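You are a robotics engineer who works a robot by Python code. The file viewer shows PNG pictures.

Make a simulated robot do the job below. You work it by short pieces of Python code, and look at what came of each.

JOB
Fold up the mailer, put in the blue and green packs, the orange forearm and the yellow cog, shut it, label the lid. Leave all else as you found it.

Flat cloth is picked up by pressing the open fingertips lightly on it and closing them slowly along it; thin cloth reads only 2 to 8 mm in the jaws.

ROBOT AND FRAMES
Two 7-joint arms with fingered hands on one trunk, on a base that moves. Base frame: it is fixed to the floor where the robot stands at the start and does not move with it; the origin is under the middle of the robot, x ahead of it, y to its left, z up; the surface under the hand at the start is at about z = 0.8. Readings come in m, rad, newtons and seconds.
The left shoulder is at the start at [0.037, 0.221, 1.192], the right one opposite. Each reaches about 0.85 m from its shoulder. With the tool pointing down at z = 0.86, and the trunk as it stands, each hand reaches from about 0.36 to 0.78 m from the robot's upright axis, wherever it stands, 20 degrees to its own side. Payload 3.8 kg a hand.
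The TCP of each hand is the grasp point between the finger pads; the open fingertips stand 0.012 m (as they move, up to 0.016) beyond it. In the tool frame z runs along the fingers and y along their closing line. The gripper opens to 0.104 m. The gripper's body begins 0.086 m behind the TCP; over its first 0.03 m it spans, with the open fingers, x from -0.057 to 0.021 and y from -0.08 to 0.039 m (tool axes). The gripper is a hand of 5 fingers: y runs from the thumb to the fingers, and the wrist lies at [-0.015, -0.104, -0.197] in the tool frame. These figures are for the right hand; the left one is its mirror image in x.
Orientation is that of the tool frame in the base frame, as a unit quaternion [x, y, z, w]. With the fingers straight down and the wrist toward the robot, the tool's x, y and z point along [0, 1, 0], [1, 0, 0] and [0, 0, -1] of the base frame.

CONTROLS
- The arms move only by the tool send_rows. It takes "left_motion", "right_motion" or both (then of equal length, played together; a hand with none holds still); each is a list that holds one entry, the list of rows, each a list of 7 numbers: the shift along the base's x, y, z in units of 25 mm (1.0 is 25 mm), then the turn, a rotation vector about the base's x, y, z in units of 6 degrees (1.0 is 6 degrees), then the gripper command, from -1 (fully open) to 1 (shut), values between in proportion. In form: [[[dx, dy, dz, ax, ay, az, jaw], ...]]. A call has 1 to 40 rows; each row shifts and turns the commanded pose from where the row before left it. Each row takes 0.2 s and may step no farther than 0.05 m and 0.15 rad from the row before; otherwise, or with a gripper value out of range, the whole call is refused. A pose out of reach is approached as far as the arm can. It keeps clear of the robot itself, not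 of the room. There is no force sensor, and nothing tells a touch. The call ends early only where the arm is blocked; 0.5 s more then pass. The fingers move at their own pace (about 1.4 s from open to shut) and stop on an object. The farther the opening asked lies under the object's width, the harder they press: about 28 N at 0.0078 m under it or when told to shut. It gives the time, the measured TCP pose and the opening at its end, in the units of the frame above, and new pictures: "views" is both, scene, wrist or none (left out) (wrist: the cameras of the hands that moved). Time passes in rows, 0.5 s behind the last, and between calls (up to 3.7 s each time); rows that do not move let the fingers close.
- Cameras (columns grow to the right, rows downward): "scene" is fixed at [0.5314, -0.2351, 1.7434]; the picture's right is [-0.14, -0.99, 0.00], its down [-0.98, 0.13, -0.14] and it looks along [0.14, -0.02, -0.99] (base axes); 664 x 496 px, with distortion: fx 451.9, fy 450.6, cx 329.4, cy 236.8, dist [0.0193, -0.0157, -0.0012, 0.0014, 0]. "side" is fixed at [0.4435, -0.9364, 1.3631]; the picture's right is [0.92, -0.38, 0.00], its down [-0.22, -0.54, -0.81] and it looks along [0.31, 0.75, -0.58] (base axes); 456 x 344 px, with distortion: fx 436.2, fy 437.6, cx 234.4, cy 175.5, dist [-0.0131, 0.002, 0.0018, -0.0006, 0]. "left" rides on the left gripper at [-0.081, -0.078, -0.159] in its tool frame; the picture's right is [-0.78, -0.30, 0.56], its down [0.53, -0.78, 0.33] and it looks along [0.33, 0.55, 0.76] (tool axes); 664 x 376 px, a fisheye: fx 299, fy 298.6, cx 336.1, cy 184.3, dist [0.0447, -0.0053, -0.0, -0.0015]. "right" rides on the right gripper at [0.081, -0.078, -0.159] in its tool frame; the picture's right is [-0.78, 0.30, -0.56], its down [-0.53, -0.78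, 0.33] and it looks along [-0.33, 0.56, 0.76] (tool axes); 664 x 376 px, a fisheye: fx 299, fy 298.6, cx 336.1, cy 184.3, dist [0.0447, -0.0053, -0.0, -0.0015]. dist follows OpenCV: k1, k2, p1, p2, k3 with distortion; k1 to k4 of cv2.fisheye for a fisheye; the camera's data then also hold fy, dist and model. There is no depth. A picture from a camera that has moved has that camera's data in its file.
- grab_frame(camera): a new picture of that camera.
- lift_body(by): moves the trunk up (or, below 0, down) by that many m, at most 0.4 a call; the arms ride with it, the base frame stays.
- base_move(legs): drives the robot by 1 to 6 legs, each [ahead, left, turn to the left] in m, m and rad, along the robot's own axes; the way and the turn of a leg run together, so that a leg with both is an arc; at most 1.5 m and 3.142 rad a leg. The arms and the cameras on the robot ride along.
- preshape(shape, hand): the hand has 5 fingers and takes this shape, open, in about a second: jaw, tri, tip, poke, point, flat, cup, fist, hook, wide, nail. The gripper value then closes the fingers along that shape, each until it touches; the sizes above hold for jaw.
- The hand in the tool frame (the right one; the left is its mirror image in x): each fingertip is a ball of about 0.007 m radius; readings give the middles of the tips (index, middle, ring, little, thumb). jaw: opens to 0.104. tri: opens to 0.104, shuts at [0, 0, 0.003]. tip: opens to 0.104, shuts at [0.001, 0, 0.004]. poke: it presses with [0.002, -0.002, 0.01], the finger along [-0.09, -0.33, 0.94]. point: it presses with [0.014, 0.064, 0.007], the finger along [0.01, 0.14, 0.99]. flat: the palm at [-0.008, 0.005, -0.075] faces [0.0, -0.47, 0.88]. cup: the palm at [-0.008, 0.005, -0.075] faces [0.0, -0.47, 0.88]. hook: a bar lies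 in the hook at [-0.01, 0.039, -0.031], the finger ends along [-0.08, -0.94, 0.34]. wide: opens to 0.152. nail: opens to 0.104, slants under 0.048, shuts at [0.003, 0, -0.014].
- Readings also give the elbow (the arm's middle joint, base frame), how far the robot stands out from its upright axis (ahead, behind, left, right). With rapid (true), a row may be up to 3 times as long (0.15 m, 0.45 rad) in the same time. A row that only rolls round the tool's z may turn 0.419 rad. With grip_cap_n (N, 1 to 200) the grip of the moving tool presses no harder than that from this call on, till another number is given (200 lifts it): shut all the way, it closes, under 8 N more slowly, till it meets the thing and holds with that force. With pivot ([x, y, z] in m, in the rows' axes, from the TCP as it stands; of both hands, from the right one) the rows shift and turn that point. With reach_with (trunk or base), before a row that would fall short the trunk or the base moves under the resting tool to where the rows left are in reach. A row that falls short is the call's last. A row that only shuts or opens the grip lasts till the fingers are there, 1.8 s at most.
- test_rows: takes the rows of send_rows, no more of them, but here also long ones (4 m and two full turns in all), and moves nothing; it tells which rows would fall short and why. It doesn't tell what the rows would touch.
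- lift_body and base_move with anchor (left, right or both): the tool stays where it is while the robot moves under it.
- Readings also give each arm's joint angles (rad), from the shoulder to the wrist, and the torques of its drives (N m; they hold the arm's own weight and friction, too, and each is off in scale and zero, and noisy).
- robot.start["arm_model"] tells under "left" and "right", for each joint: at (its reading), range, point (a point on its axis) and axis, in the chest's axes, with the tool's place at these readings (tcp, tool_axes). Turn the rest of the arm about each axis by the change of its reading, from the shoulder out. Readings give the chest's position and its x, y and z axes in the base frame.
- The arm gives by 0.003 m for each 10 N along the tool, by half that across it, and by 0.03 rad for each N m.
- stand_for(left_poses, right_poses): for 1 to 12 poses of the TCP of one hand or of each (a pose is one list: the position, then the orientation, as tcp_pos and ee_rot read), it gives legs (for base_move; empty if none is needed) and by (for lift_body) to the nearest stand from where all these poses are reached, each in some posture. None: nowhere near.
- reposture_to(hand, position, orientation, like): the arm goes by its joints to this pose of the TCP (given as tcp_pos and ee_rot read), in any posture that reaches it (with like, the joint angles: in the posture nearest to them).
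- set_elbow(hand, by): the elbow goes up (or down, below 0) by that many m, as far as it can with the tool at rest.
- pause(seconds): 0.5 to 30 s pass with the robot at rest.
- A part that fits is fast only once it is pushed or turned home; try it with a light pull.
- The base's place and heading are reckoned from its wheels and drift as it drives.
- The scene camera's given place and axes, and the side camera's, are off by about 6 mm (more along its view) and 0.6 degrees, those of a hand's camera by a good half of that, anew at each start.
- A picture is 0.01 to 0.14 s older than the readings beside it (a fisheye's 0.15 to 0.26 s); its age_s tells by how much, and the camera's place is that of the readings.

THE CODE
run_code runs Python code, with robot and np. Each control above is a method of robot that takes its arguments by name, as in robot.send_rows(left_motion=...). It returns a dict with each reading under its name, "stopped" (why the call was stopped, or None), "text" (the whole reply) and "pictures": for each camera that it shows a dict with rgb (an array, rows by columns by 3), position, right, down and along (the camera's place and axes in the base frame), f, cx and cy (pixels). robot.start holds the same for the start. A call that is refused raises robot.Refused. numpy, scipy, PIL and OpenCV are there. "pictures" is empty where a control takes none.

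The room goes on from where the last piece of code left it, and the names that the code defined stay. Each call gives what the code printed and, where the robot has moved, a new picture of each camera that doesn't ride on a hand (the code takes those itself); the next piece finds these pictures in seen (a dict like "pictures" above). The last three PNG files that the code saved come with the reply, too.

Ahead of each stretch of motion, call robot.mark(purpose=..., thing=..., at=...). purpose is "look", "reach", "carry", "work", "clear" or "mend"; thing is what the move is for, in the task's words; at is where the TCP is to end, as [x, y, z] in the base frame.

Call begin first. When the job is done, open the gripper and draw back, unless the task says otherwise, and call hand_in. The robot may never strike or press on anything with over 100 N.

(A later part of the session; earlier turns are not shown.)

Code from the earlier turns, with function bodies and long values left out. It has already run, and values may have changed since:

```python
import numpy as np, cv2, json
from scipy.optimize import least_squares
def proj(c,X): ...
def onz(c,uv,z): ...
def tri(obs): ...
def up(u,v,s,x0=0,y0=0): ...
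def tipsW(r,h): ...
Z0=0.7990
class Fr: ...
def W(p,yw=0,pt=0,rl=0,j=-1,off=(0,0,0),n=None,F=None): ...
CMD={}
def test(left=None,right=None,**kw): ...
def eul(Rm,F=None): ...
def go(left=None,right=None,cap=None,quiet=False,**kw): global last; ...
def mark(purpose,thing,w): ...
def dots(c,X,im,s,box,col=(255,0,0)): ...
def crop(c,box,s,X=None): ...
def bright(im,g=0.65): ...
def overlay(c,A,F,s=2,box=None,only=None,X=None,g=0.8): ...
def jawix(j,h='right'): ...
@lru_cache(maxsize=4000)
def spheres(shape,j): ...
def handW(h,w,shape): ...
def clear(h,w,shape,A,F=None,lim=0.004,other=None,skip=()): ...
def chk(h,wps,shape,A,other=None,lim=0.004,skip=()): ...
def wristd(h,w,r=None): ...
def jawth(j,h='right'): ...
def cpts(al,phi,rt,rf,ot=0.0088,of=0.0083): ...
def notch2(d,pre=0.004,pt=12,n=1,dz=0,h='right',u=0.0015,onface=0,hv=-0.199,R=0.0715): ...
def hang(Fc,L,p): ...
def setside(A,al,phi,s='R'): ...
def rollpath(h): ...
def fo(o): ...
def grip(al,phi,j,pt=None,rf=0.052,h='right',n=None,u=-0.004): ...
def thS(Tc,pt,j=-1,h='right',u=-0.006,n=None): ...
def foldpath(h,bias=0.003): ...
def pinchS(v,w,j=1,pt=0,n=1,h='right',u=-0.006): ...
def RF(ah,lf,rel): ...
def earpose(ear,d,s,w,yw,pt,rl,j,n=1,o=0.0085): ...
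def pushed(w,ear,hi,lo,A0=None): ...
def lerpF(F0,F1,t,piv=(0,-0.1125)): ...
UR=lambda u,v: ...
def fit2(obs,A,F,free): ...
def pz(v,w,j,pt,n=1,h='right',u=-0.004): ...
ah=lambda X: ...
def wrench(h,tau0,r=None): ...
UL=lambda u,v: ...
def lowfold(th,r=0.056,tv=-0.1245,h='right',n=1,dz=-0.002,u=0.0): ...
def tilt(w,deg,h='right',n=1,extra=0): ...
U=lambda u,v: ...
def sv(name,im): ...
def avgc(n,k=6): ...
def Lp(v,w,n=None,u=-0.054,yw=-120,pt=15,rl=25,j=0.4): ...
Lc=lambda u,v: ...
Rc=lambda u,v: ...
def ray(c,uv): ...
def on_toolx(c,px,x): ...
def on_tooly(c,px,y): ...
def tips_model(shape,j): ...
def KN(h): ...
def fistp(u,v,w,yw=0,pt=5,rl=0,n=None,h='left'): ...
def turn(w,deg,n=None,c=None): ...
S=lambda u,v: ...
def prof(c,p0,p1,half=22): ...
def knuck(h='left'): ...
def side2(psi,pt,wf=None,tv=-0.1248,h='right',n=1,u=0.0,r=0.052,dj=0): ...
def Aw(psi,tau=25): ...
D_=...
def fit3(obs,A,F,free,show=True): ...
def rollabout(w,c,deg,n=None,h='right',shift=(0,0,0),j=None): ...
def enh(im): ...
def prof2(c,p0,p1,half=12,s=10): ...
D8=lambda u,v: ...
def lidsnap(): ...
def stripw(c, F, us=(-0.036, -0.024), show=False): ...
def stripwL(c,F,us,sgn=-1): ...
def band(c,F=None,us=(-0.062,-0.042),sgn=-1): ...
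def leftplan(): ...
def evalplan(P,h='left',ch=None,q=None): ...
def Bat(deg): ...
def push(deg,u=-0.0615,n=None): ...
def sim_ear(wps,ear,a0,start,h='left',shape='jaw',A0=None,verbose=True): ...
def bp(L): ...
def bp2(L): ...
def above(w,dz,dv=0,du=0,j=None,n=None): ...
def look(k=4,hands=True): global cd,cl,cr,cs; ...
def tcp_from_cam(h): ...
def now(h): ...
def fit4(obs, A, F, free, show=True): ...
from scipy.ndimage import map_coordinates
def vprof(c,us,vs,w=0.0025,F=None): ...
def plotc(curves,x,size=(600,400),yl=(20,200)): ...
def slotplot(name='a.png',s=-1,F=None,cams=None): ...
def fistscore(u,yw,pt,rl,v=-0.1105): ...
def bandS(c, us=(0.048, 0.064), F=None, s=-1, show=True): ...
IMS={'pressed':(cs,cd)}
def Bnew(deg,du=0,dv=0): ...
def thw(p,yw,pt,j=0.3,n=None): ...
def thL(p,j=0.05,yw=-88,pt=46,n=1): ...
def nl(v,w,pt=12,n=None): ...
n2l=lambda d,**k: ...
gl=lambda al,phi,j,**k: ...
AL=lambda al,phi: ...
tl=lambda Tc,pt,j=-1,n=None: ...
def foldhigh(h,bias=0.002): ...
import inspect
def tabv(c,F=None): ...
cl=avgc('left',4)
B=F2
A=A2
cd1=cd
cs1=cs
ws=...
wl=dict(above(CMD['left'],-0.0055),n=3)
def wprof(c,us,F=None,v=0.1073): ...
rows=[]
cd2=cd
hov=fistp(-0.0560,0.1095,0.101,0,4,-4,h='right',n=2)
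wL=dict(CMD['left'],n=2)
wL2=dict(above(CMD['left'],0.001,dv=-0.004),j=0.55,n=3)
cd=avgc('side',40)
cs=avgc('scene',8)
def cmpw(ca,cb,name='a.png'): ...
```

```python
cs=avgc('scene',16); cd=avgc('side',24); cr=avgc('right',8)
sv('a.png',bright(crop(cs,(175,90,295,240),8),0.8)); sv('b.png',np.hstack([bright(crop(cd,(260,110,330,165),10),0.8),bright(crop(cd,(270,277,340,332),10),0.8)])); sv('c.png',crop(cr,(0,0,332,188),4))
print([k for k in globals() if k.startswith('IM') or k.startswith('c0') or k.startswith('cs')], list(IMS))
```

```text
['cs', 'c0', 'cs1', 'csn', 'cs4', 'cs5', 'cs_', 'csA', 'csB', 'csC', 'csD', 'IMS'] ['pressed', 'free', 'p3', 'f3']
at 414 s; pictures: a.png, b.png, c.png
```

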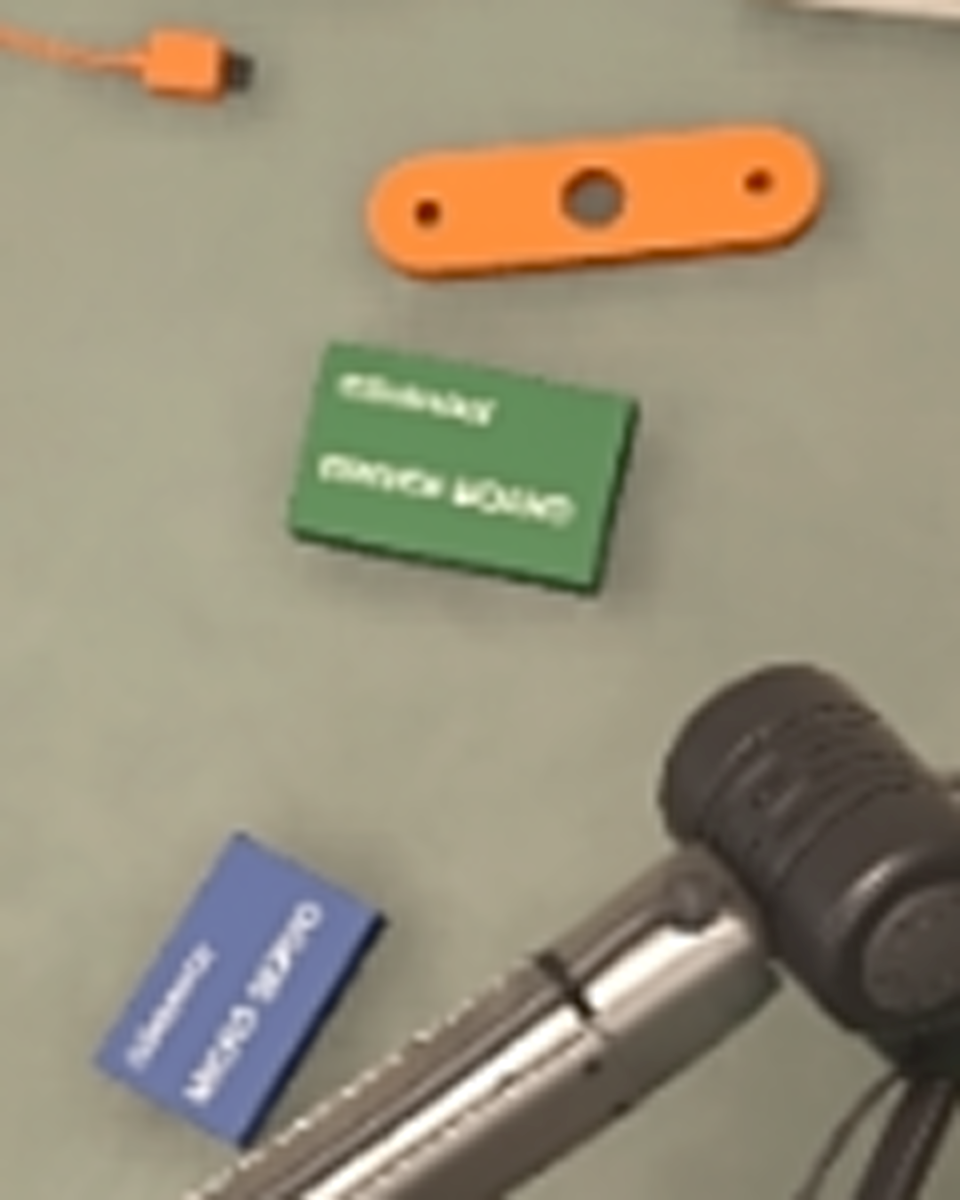

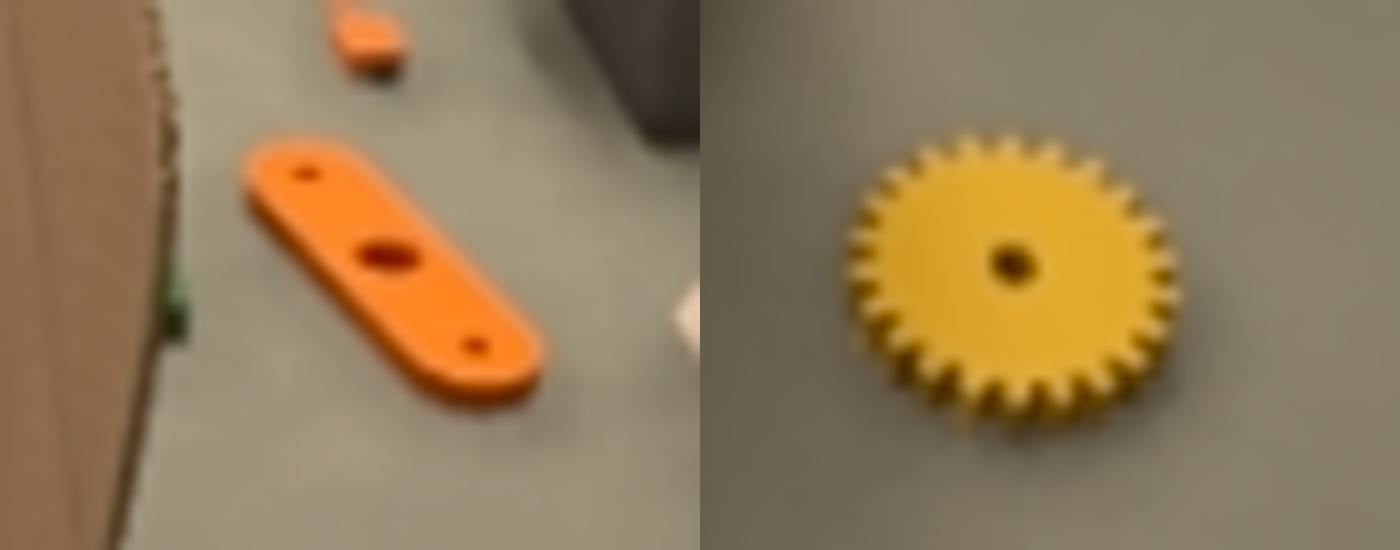

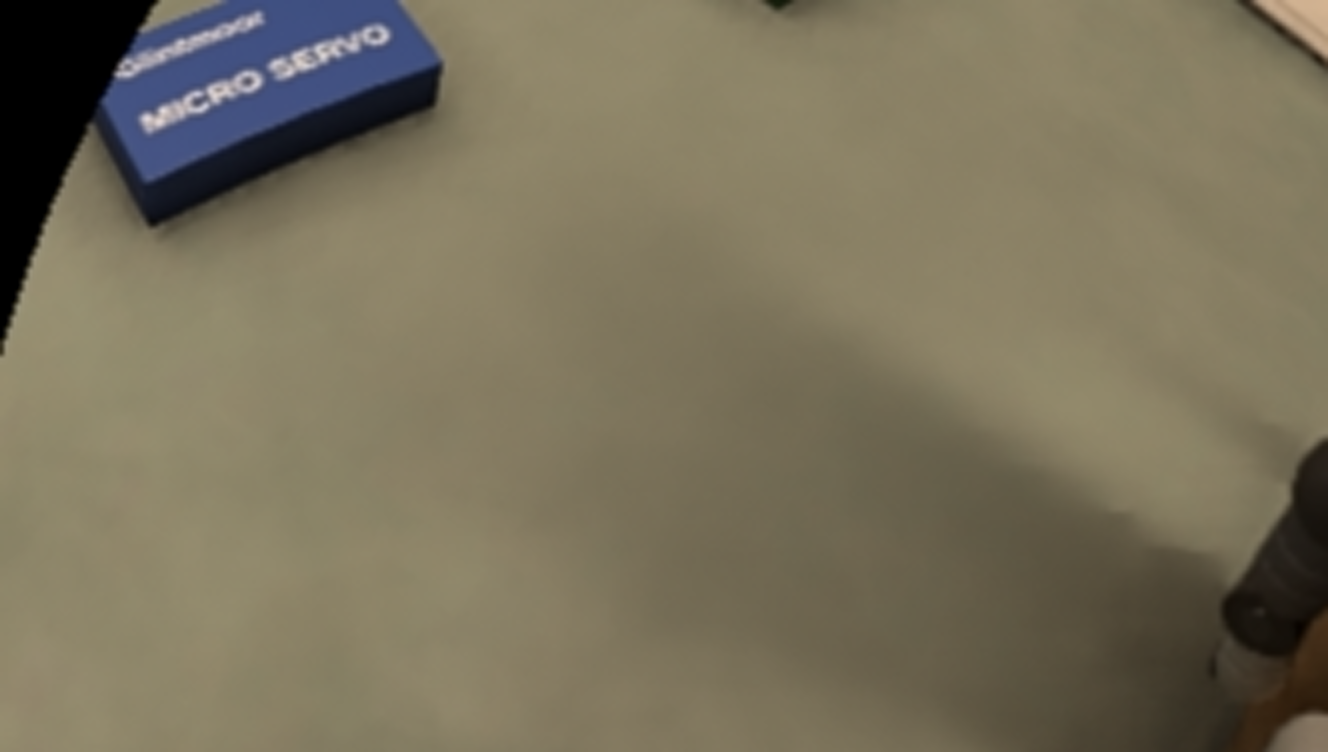

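```python
s8=lambda u,v: up(u,v,8,175,90); r4=lambda u,v: up(u,v,4,0,0); d10=lambda u,v: up(u,v,10,260,110); e10=lambda u,v: up(u-700,v,10,270,277)
def fitbox(obs,x0):
    # obs: cam,(sx,sy,sz),px ; x = cx,cy,yaw,L,Wd,H
    def P(x,s): c,s_=np.cos(x[2]),np.sin(x[2]); return np.array([x[0]+c*s[0]*x[3]/2-s_*s[1]*x[4]/2,x[1]+s_*s[0]*x[3]/2+c*s[1]*x[4]/2,Z0+s[2]*x[5]])
    f=lambda x: np.concatenate([proj(c,P(x,s)[None])[0]-np.array(px) for c,s,px in obs])
    r=least_squares(f,x0,x_scale=[.001,.001,.01,.001,.001,.001]); print(r.x[:2],np.degrees(r.x[2]).round(1),r.x[3:],f(r.x).round(1)); return r.x
BL=fitbox([(cs,(1,1,1),s8(238,832)),(cs,(1,-1,1),s8(380,912)),(cs,(-1,1,1),s8(94,1063)),(cs,(-1,-1,1),s8(238,1146)),(cr,(1,-1,1),r4(443,64)),(cr,(1,-1,0),r4(436,104)),(cr,(-1,-1,1),r4(145,184)),(cr,(-1,-1,0),r4(153,226))],[0.73,0.02,-0.7,0.07,0.045,0.018])
GR=fitbox([(cs,(1,1,1),s8(632,399)),(cs,(1,-1,1),s8(592,586)),(cs,(-1,1,1),s8(329,341)),(cs,(-1,-1,1),s8(288,527)),(cs,(1,-1,0),s8(598,599)),(cs,(-1,-1,0),s8(294,540)),(cs,(1,1,0),s8(640,410)),(cr,(1,-1,0),r4(778,12))],[0.885,-0.07,-1.9,0.08,0.05,0.015])
for a,b in (((427,212),(306,174)),((593,198),(388,256)),((758,182),(476,346))): print(tri([(cs,s8(*a)),(cd,d10(*b))]) if False else '',onz(cs,s8(*a),Z0+0.008),onz(cd,d10(*b),Z0+0.008))
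print('cog',onz(cd,e10(1014,264),Z0+0.009),onz(cd,e10(848,258),Z0+0.009),onz(cd,e10(1183,280),Z0+0.009))
```

```text
[ 0.7458 -0.0008] -36.8 [0.071  0.0451 0.0124] [ 0.1 -0.5  0.7 -0.3  0.4 -0.5  0.9 -0.5 -0.4 -0.3 -0.2 -0.   0.1  0.  -0.7  0.3]
[ 0.8802 -0.0724] -108.2 [0.0845 0.0531 0.0117] [ 0.5 -0.2  0.4 -0.2 -0.1  0.1 -0.3  0.2  0.6 -0.1  0.3  0.3  0.4  0.3 -0.7 -0.8]
 [[ 0.9532 -0.07    0.807 ]] [[ 0.9514 -0.0708  0.807 ]]
 [[ 0.9513 -0.1151  0.807 ]] [[ 0.9507 -0.115   0.807 ]]
 [[ 0.95   -0.1601  0.807 ]] [[ 0.9495 -0.1604  0.807 ]]
cog [[ 0.7049 -0.5631  0.808 ]] [[ 0.6818 -0.5523  0.808 ]] [[ 0.7275 -0.5756  0.808 ]]
at 414 s; pictures: none, as the robot has not moved
```

```python
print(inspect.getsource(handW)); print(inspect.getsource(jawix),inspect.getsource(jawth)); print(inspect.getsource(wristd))
jw=lambda o: 1-2*o/0.104
FB=Fr(BL[:2],BL[2]); FG=Fr(GR[:2],GR[2]); FA=Fr(np.array([0.951,-0.115]),np.radians(-91.5)); FC=Fr(np.array([0.705,-0.563]),B.yaw)
for n_,F in (('blue',FB),('green',FG),('arm',FA),('cog',FC)): print(n_,B.b(F.w((0,0,0))),np.degrees(F.yaw-B.yaw))
for o in (0.035,0.045,0.055,0.065): print(o,jawix(jw(o)),jawth(jw(o)))
for nm_,h,w in (('blue','left',W((0.004,0.040,0.016),0,2,j=jw(0.058),off=(0.004,0,0))),('green','left',W((0.004,-0.040,0.016),0,2,j=jw(0.066),off=(0.004,0,0))),('arm','left',W((0.008,-0.024,0.027),0,2,j=jw(0.045),off=(0.004,0,0))),('cog','right',W((-0.002,0.060,0.027),10,2,j=jw(0.064)))):
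    print(nm_,clear(h,w,'jaw',A,lim=0.02), clear(h,above(w,0.03),'jaw',A,lim=0.012),clear(h,above(w,0.06),'jaw',A,lim=0.012))
```

```text
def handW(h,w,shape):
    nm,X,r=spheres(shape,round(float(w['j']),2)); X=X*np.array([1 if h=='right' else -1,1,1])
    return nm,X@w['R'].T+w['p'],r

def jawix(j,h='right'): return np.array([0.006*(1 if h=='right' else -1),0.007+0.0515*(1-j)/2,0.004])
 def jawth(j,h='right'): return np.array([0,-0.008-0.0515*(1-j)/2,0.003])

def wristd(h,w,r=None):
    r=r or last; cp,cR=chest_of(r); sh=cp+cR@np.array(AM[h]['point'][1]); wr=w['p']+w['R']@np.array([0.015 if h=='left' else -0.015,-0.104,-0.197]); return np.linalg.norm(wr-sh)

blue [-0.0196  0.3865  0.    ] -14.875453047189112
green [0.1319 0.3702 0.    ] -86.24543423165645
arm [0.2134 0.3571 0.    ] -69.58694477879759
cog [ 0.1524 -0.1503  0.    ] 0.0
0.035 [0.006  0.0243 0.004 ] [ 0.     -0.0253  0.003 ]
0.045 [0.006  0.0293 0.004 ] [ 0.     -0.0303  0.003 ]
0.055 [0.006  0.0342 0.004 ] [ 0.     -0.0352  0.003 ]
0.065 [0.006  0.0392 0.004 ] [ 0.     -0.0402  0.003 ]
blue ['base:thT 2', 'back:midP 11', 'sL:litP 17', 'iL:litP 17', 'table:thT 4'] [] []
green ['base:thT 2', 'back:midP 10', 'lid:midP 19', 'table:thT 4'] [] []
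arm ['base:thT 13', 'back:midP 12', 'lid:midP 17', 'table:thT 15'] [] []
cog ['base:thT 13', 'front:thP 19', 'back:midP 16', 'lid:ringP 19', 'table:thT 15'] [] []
at 414 s; pictures: none, as the robot has not moved
```

```python
print(sorted(set(spheres('jaw',0.0)[0])))
gB=lambda w,o,n=None: W((0,0,w),-90,2,j=jw(o),off=(0.004,0,0),F=FB,n=n)
Lw=[dict(above(CMD['left'],0.058),n=2),W((-0.008,0.17,0.108),-93,0,j=0.3,n=2),W((-0.02,0.33,0.075),-102,2,j=jw(0.06),n=5),gB(0.042,0.062,n=2)]
Rw=[fistp(-0.068,0.088,0.125,6,3,-3,h='right',n=1),fistp(-0.07,0.0,0.138,25,3,0,h='right',n=3),W((-0.04,-0.15,0.115),62,0,n=5),W((0.03,-0.255,0.085),84,0,n=3)]
seq=test(Lw,Rw)
for i,(l,r) in enumerate(zip(seq['left'],seq['right'])):
    c1=clear('left',l,'jaw',A,lim=0.003,other=(r,'fist')); c2=clear('right',r,'fist',A,lim=0.008)
    if c1 or c2: print(i,c1,c2)
gC=lambda w,o,n=None,dv=0: W((0,dv,w),88,2,j=jw(o),off=(-0.002,0,0),F=FC,n=n)
for w in (gC(0.06,0.068,dv=-0.09),gC(0.05,0.068,dv=-0.04),gC(0.04,0.068),gC(0.012,0.068)): print(clear('right',w,'jaw',A,lim=0.03),wristd('right',w))
gA=lambda w,o,n=None,pt=2: W((0,0,w),90,pt,j=jw(o),off=(0.004,0,0),F=FA,n=n)
gG=lambda w,o,n=None,pt=2: W((0.004,0,w),90,pt,j=jw(o),off=(0.004,0,0),F=FG,n=n)
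print(wristd('left',gA(0.012,0.045)),wristd('left',gG(0.012,0.066)),eul(gA(0.012,0.045)['R']),eul(gG(0.012,0.045)['R']))
```

```text
['cam', 'idxM', 'idxP', 'idxT', 'litM', 'litP', 'litT', 'midM', 'midP', 'midT', 'palm', 'ringM', 'ringP', 'ringT', 'stalk', 'thB', 'thP', 'thT', 'wrist']
12 rows: every row is in reach
left fingertips at the last pose, as now bent (base frame): [[0.725, -0.009, 0.837], [0.739, -0.02, 0.838], [0.752, -0.03, 0.841], [0.762, -0.04, 0.853], [0.753, 0.017, 0.836]]
right fingertips at the last pose, as now bent (base frame): [[0.545, -0.616, 0.94], [0.557, -0.625, 0.94], [0.569, -0.633, 0.945], [0.58, -0.64, 0.949], [0.542, -0.589, 0.901]]
0 ['OTHER palm/palm 20'] []
1 ['OTHER palm/palm 20'] []
[] 0.6062047320930513
[] 0.599570139409206
['table:thT 28'] 0.5978904918941639
['table:thT 0'] 0.6060830941732048
0.6160953395332108 0.5472570078559459 [20.4  2.   0. ] [3.8 2.  0. ]
at 414 s; pictures: scene, side
```

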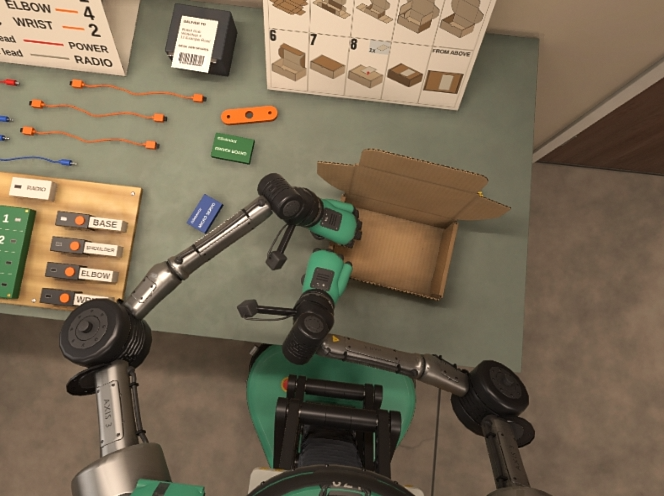

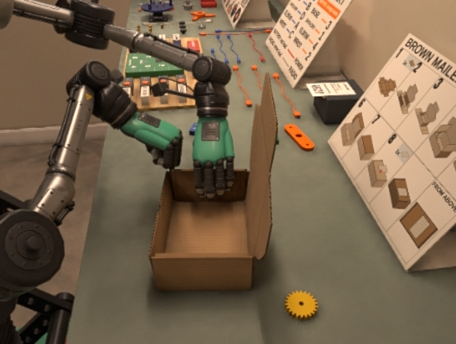

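```python
Lw[0]=dict(above(CMD['left'],0.066),n=2); Lw[1]=W((-0.008,0.17,0.114),-93,0,j=0.3,n=2)
mark('reach','blue pack',Lw[-1])
go(Lw,Rw,cap=12)
last=robot.preshape(shape='tri',hand='right'); CMD['right']['j']=-1
look(6)
def boxP(x): 
    c,s_=np.cos(x[2]),np.sin(x[2]); return np.array([[x[0]+c*a*x[3]/2-s_*b*x[4]/2,x[1]+s_*a*x[3]/2+c*b*x[4]/2,Z0+z*x[5]] for a in (1,-1) for b in (1,-1) for z in (0,1)])
im=crop(cl,(230,110,480,300),5).copy(); dots(cl,boxP(BL),im,5,(230,110,480,300)); dots(cl,tipsW(last,'left'),im,5,(230,110,480,300)); sv('c.png',im)
```

```text
t 417.5 12 rows
left jaw tcp [-0.0226  0.3886  0.0422] ypr [-105.2    2.    -0.3] err mm [0.9 1.1 0.2] deg [ 0.   0.3 -0.3] w 0.0604
   idx [-0.0377  0.3528  0.0401] mid [-0.0223  0.3487  0.0394] thumb [-0.0126  0.4259  0.0376] | tool idx [-0.0052, 0.0385, 0.0035] th [-0.0001, -0.0387, 0.0032]
   q [1.176, 0.82, -1.175, 0.918, 1.929, -1.644, -1.943] tau [15.18, 4.81, 5.62, 0.03, 0.43, -0.48, 0.09] elbow [-0.3   0.44  0.3 ]
right fist tcp [ 0.0298 -0.2528  0.0808] ypr [84.   0.1  0.4] err mm [-0.2  2.2 -4.2] deg [0.2 0.4 0. ] w 0.0002
   idx [ 0.0244 -0.2575  0.1382] mid [ 0.0394 -0.261   0.1386] thumb [ 0.0121 -0.2334  0.1005] | tool idx [0.0053, -0.0051, -0.0574] th [0.0197, 0.0175, -0.0195]
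   q [0.782, 1.166, -0.778, 1.56, 1.859, -1.236, -1.18] tau [10.43, 11.39, 6.87, 1.62, 0.61, 0.32, 0.01] elbow [-0.28 -0.46  0.3 ]
at 419 s; pictures: scene, side, a.png, b.png, c.png
```

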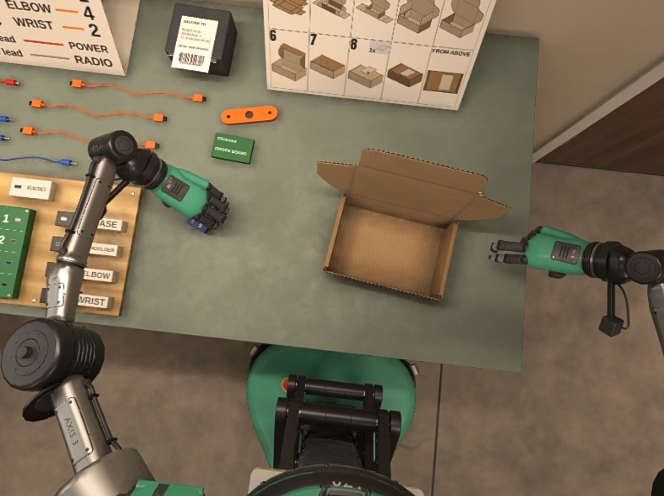

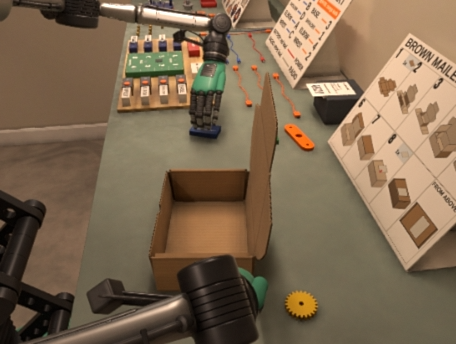

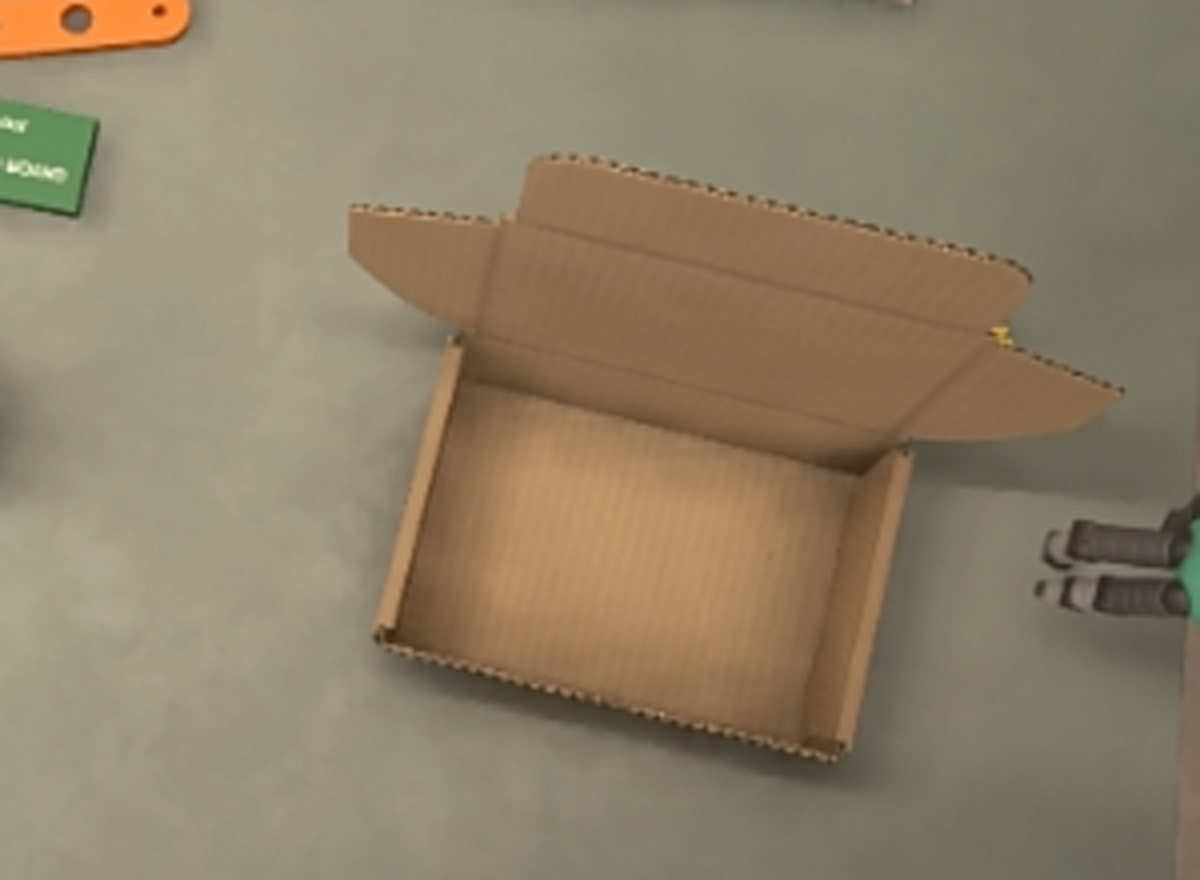

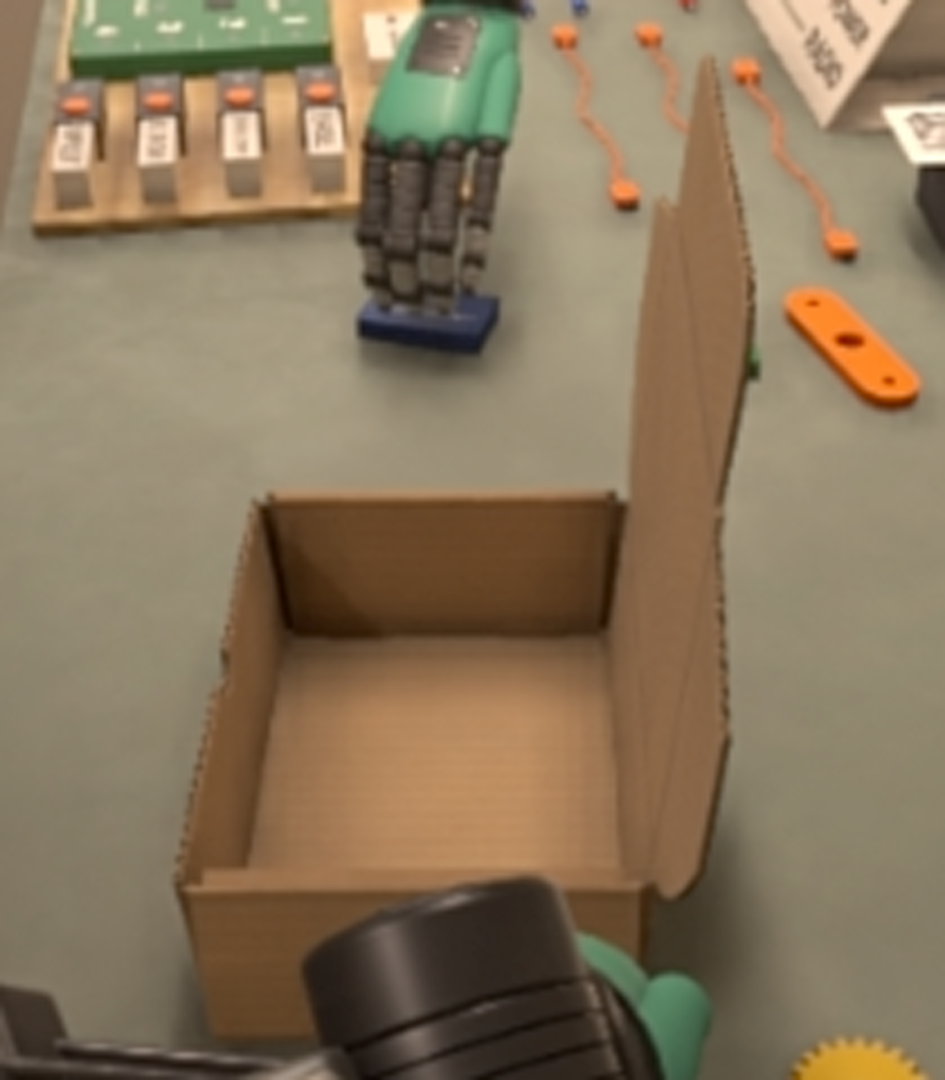

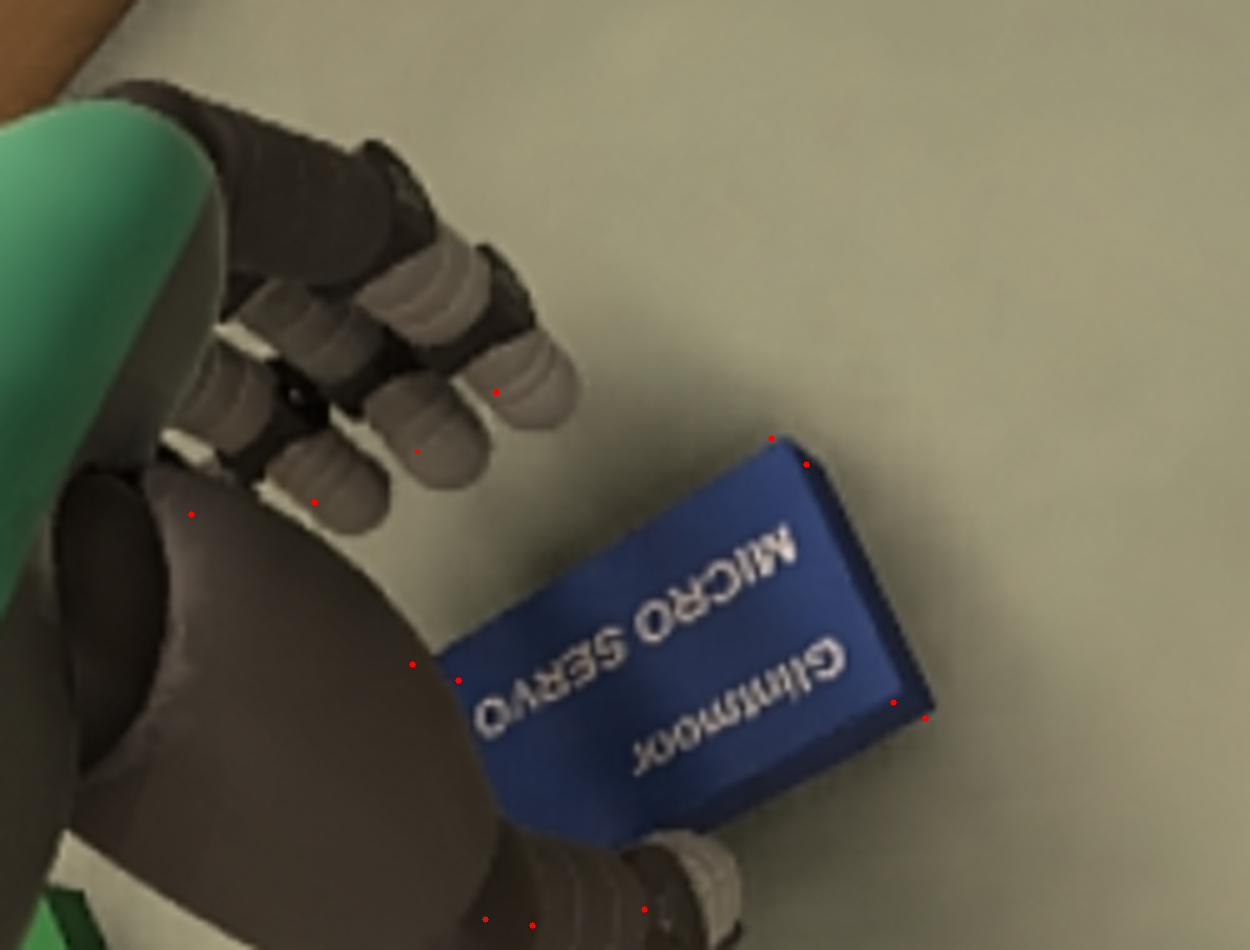

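```python
gB=lambda w,o,n=None: W((-0.001,-0.0015,w),-90,1,j=jw(o),off=(0.004,0,0),F=FB,n=n)
mark('reach','blue pack',gB(0.0165,0.06))
go(left=[gB(0.024,0.060,n=1),gB(0.0165,0.057,n=1),gB(0.0165,0.046,n=1),gB(0.0165,0.0,n=1)],cap=12)
cl=avgc('left',3); sv('c.png',crop(cl,(230,110,480,300),4))
obs=[(cs,'dL',(0.2645,0.17),S(351,205)),(cs,'dR',(0.2645,-0.17),S(1124,391)),(cs,'dL',(0.212,0.17),S(350,251)),(cs,'oR',(-0.0755,-0.191),S(850,750)),(cs,'oR',(0.0755,-0.191),S(913,455)),(cs,'oL',(0.0755,0.191),S(452,338)),(cs,'oL',(-0.0755,0.191),S(377,632)),
(cd,'oR',(-0.0755,-0.1165),D_(213,1033)),(cd,'oR',(-0.0755,-0.191),D_(188,888)),(cd,'oR',(0.0755,-0.191),D_(645,888)),(cd,'oL',(0.0755,0.191),D_(617,491)),(cd,'oL',(-0.0755,0.191),D_(268,493))]
A,B=fit3(obs,A,B,['back','lid'])
```

```text
t 421.1 4 rows
left jaw tcp [-0.0254  0.3869  0.0156] ypr [-105.3    1.2   -0.1] err mm [-0.6  0.6 -0.9] deg [-0.2  0.1 -0.4] w 0.0391
   idx [-0.0384  0.3629  0.0117] mid [-0.0223  0.3578  0.014 ] thumb [-0.0187  0.4136  0.0121] | tool idx [-0.0062, 0.0265, 0.0045] th [-0.0005, -0.0276, 0.0029]
   q [1.136, 0.799, -1.175, 0.897, 1.909, -1.6, -1.97] tau [15.17, 5.63, 5.31, 0.51, 0.48, -0.47, 0.11] elbow [-0.3   0.43  0.29]
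cen [ 0.6199 -0.3682] yaw -21.85 {'back': 84.9, 'lid': -1.4} res [-0.4 -0.4  0.2  0.3 -0.3 -0.1 -0.3  0.3  0.3 -1.3 -0.4 -0.5 -0.5 -0.  -0.1  1.2  0.3  0.8 -1.1  0.1  0.1 -0.1 -0.1 -0.2]
at 421 s; pictures: scene, side, c.png
```

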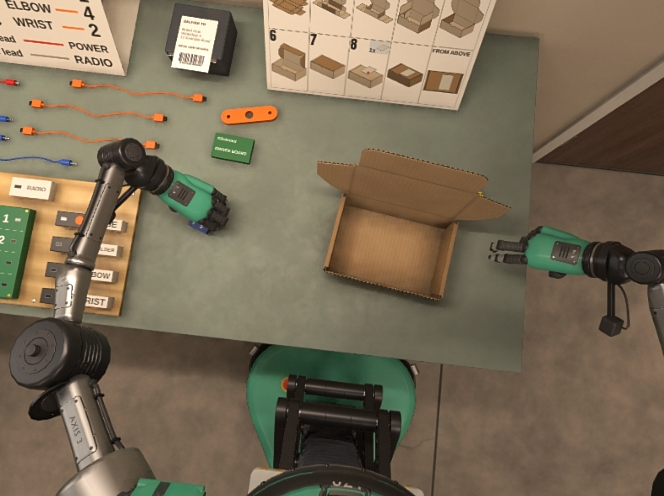

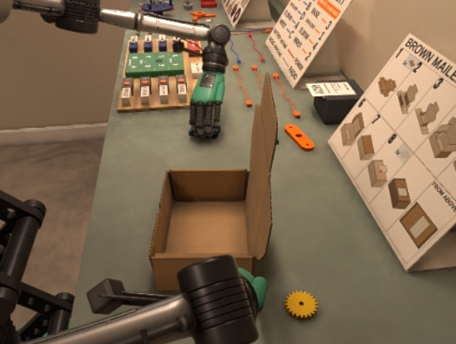

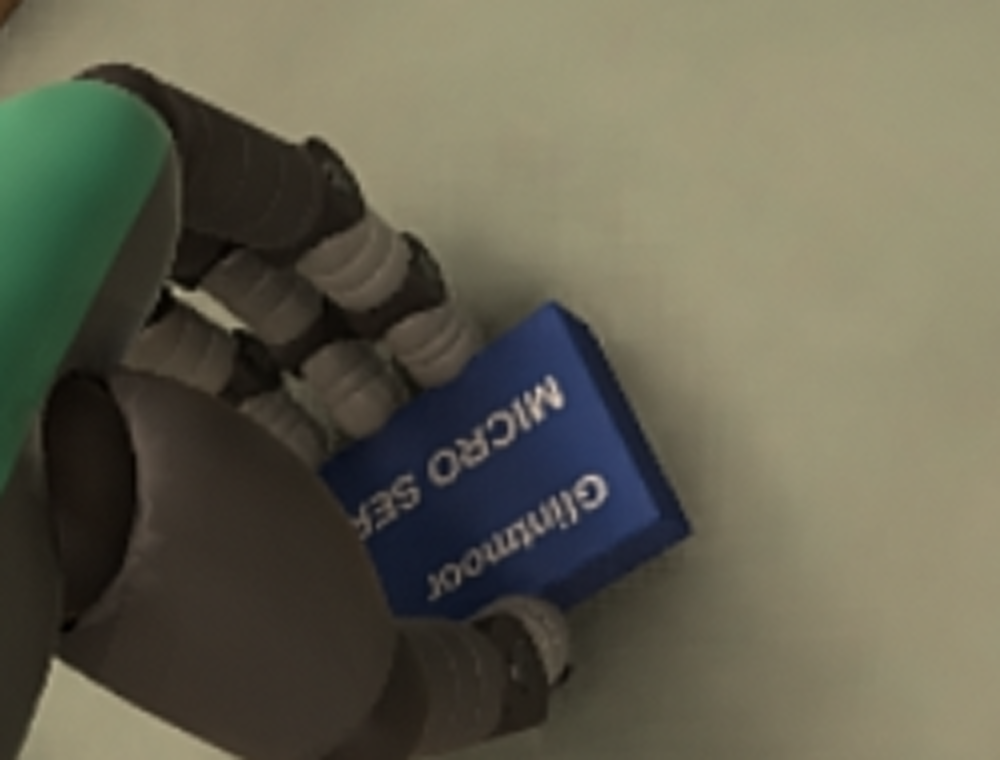

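```python
pl=lambda u,v,w,j=1,n=None,yw=0: W((u,v,w),yw,1,j=j,off=(0.004,0,0),n=n)
ws=[gB(0.040,0,n=1),pl(-0.018,0.355,0.075,n=2,yw=-92),pl(-0.012,0.23,0.112,n=5,yw=-52),pl(-0.002,0.11,0.115,n=4,yw=-19),pl(0.003,0.056,0.106,n=2,yw=-4),pl(0.004,0.044,0.080,n=1),pl(0.004,0.044,0.030,n=2),pl(0.004,0.044,0.0175,n=2)]
chk('left',[dict(w,j=0.2) for w in ws],'jaw',A,lim=0.006); test(left=ws)
mark('carry','blue pack',ws[-1])
go(left=ws,cap=12)
look(3)
```

```text
18 ['base:thT 4']
19 rows: every row is in reach
left fingertips at the last pose, as now bent (base frame): [[0.66, -0.348, 0.812], [0.666, -0.333, 0.813], [0.671, -0.317, 0.816], [0.675, -0.303, 0.828], [0.612, -0.323, 0.812]]
t 425.2 19 rows
left jaw tcp [0.0041 0.038  0.0195] ypr [-0.3  1.4 -0.4] err mm [ 0.1 -2.   2. ] deg [-0.4 -0.4 -0.3] w 0.0383
   idx [0.0307 0.0316 0.0157] mid [0.0304 0.0487 0.0175] thumb [-0.0232  0.0385  0.015 ] | tool idx [-0.0062, 0.0265, 0.0045] th [0.0004, -0.0274, 0.0038]
   q [1.044, 0.429, -1.424, 1.763, 0.37, -1.3, 1.255] tau [11.13, 1.21, 4.94, 1.11, -0.45, -0.06, 0.07] elbow [-0.26  0.35  0.23]
at 425 s; pictures: scene, side, a.png, b.png, c.png
```

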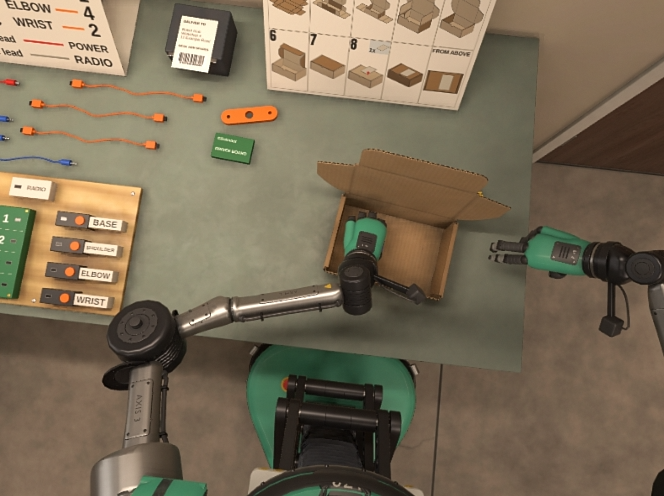

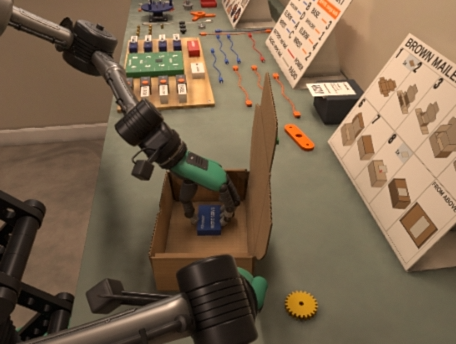

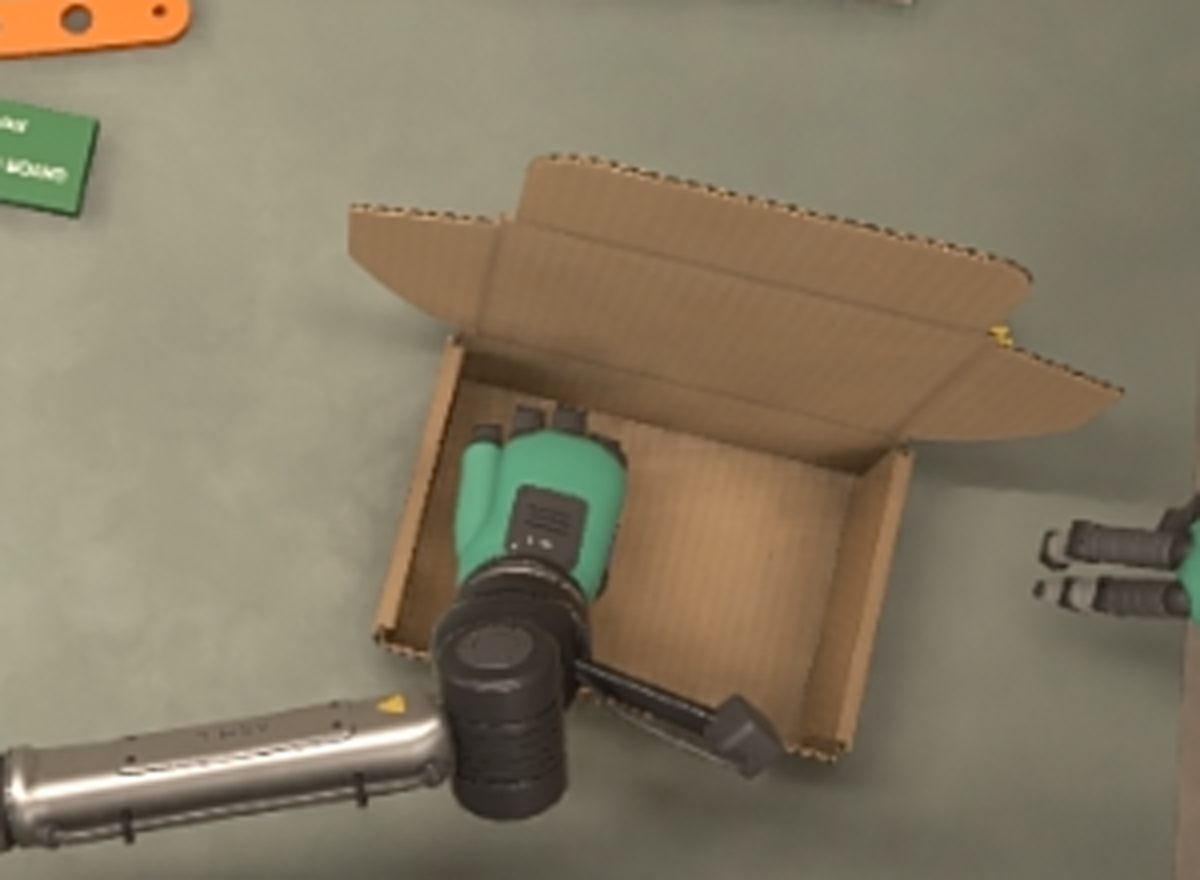

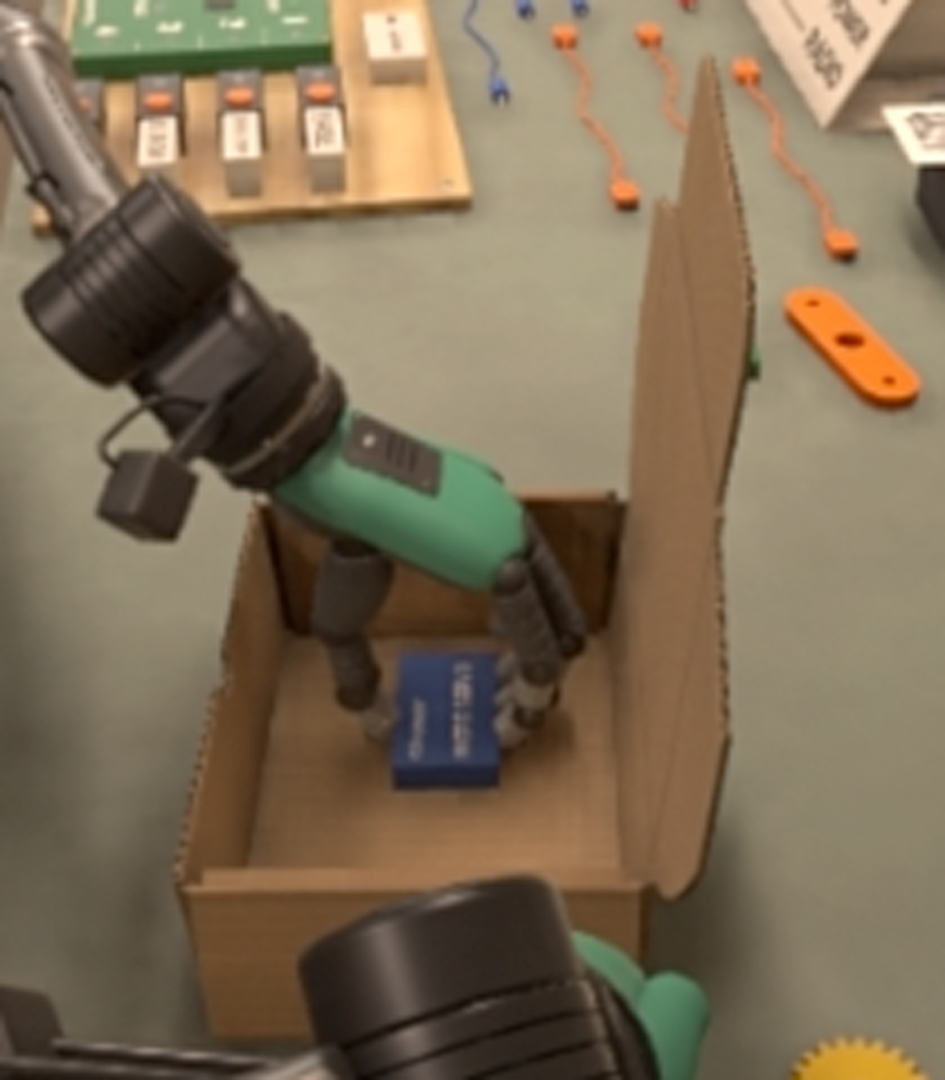

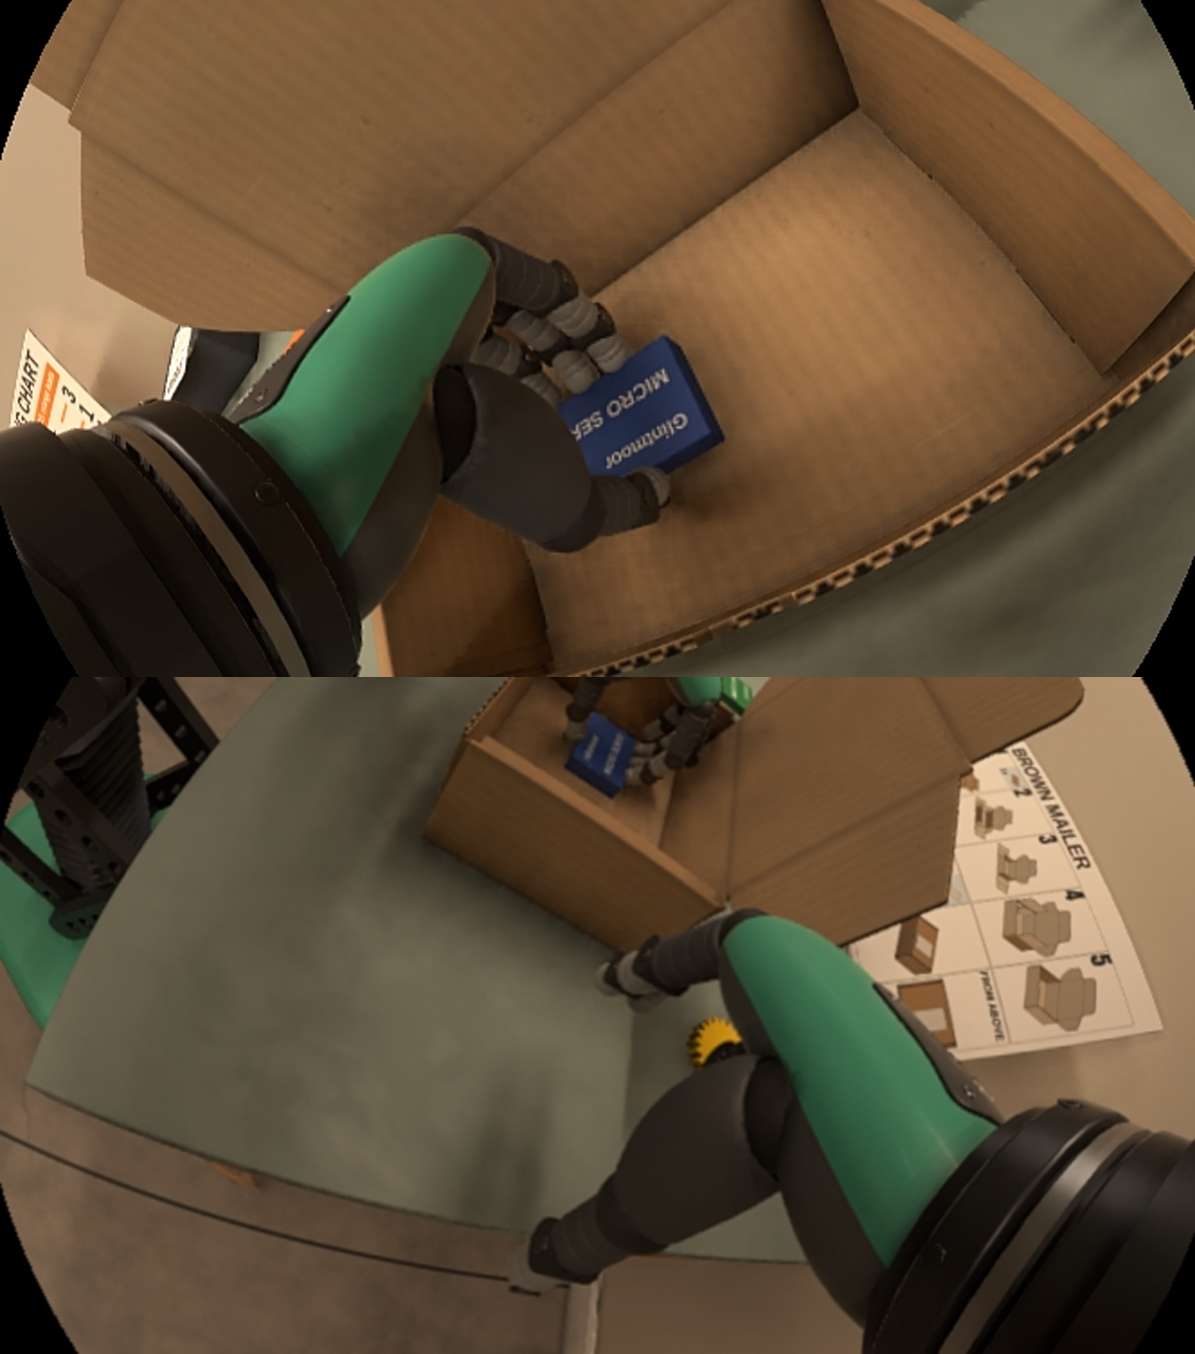

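```python
cl=avgc('left',16)
sv('a.png',np.hstack([bright(crop(cl,(270,286,340,376),9),0.55),bright(crop(cl,(540,126,630,216),9),0.55)]))
sv('b.png',np.hstack([overlay(cl,A,B,9,(270,286,340,376),only=['iL'],g=0.55),overlay(cl,A,B,9,(540,126,630,216),only=['iR'],g=0.55)]))
```

```text
at 425 s; pictures: a.png, b.png
```

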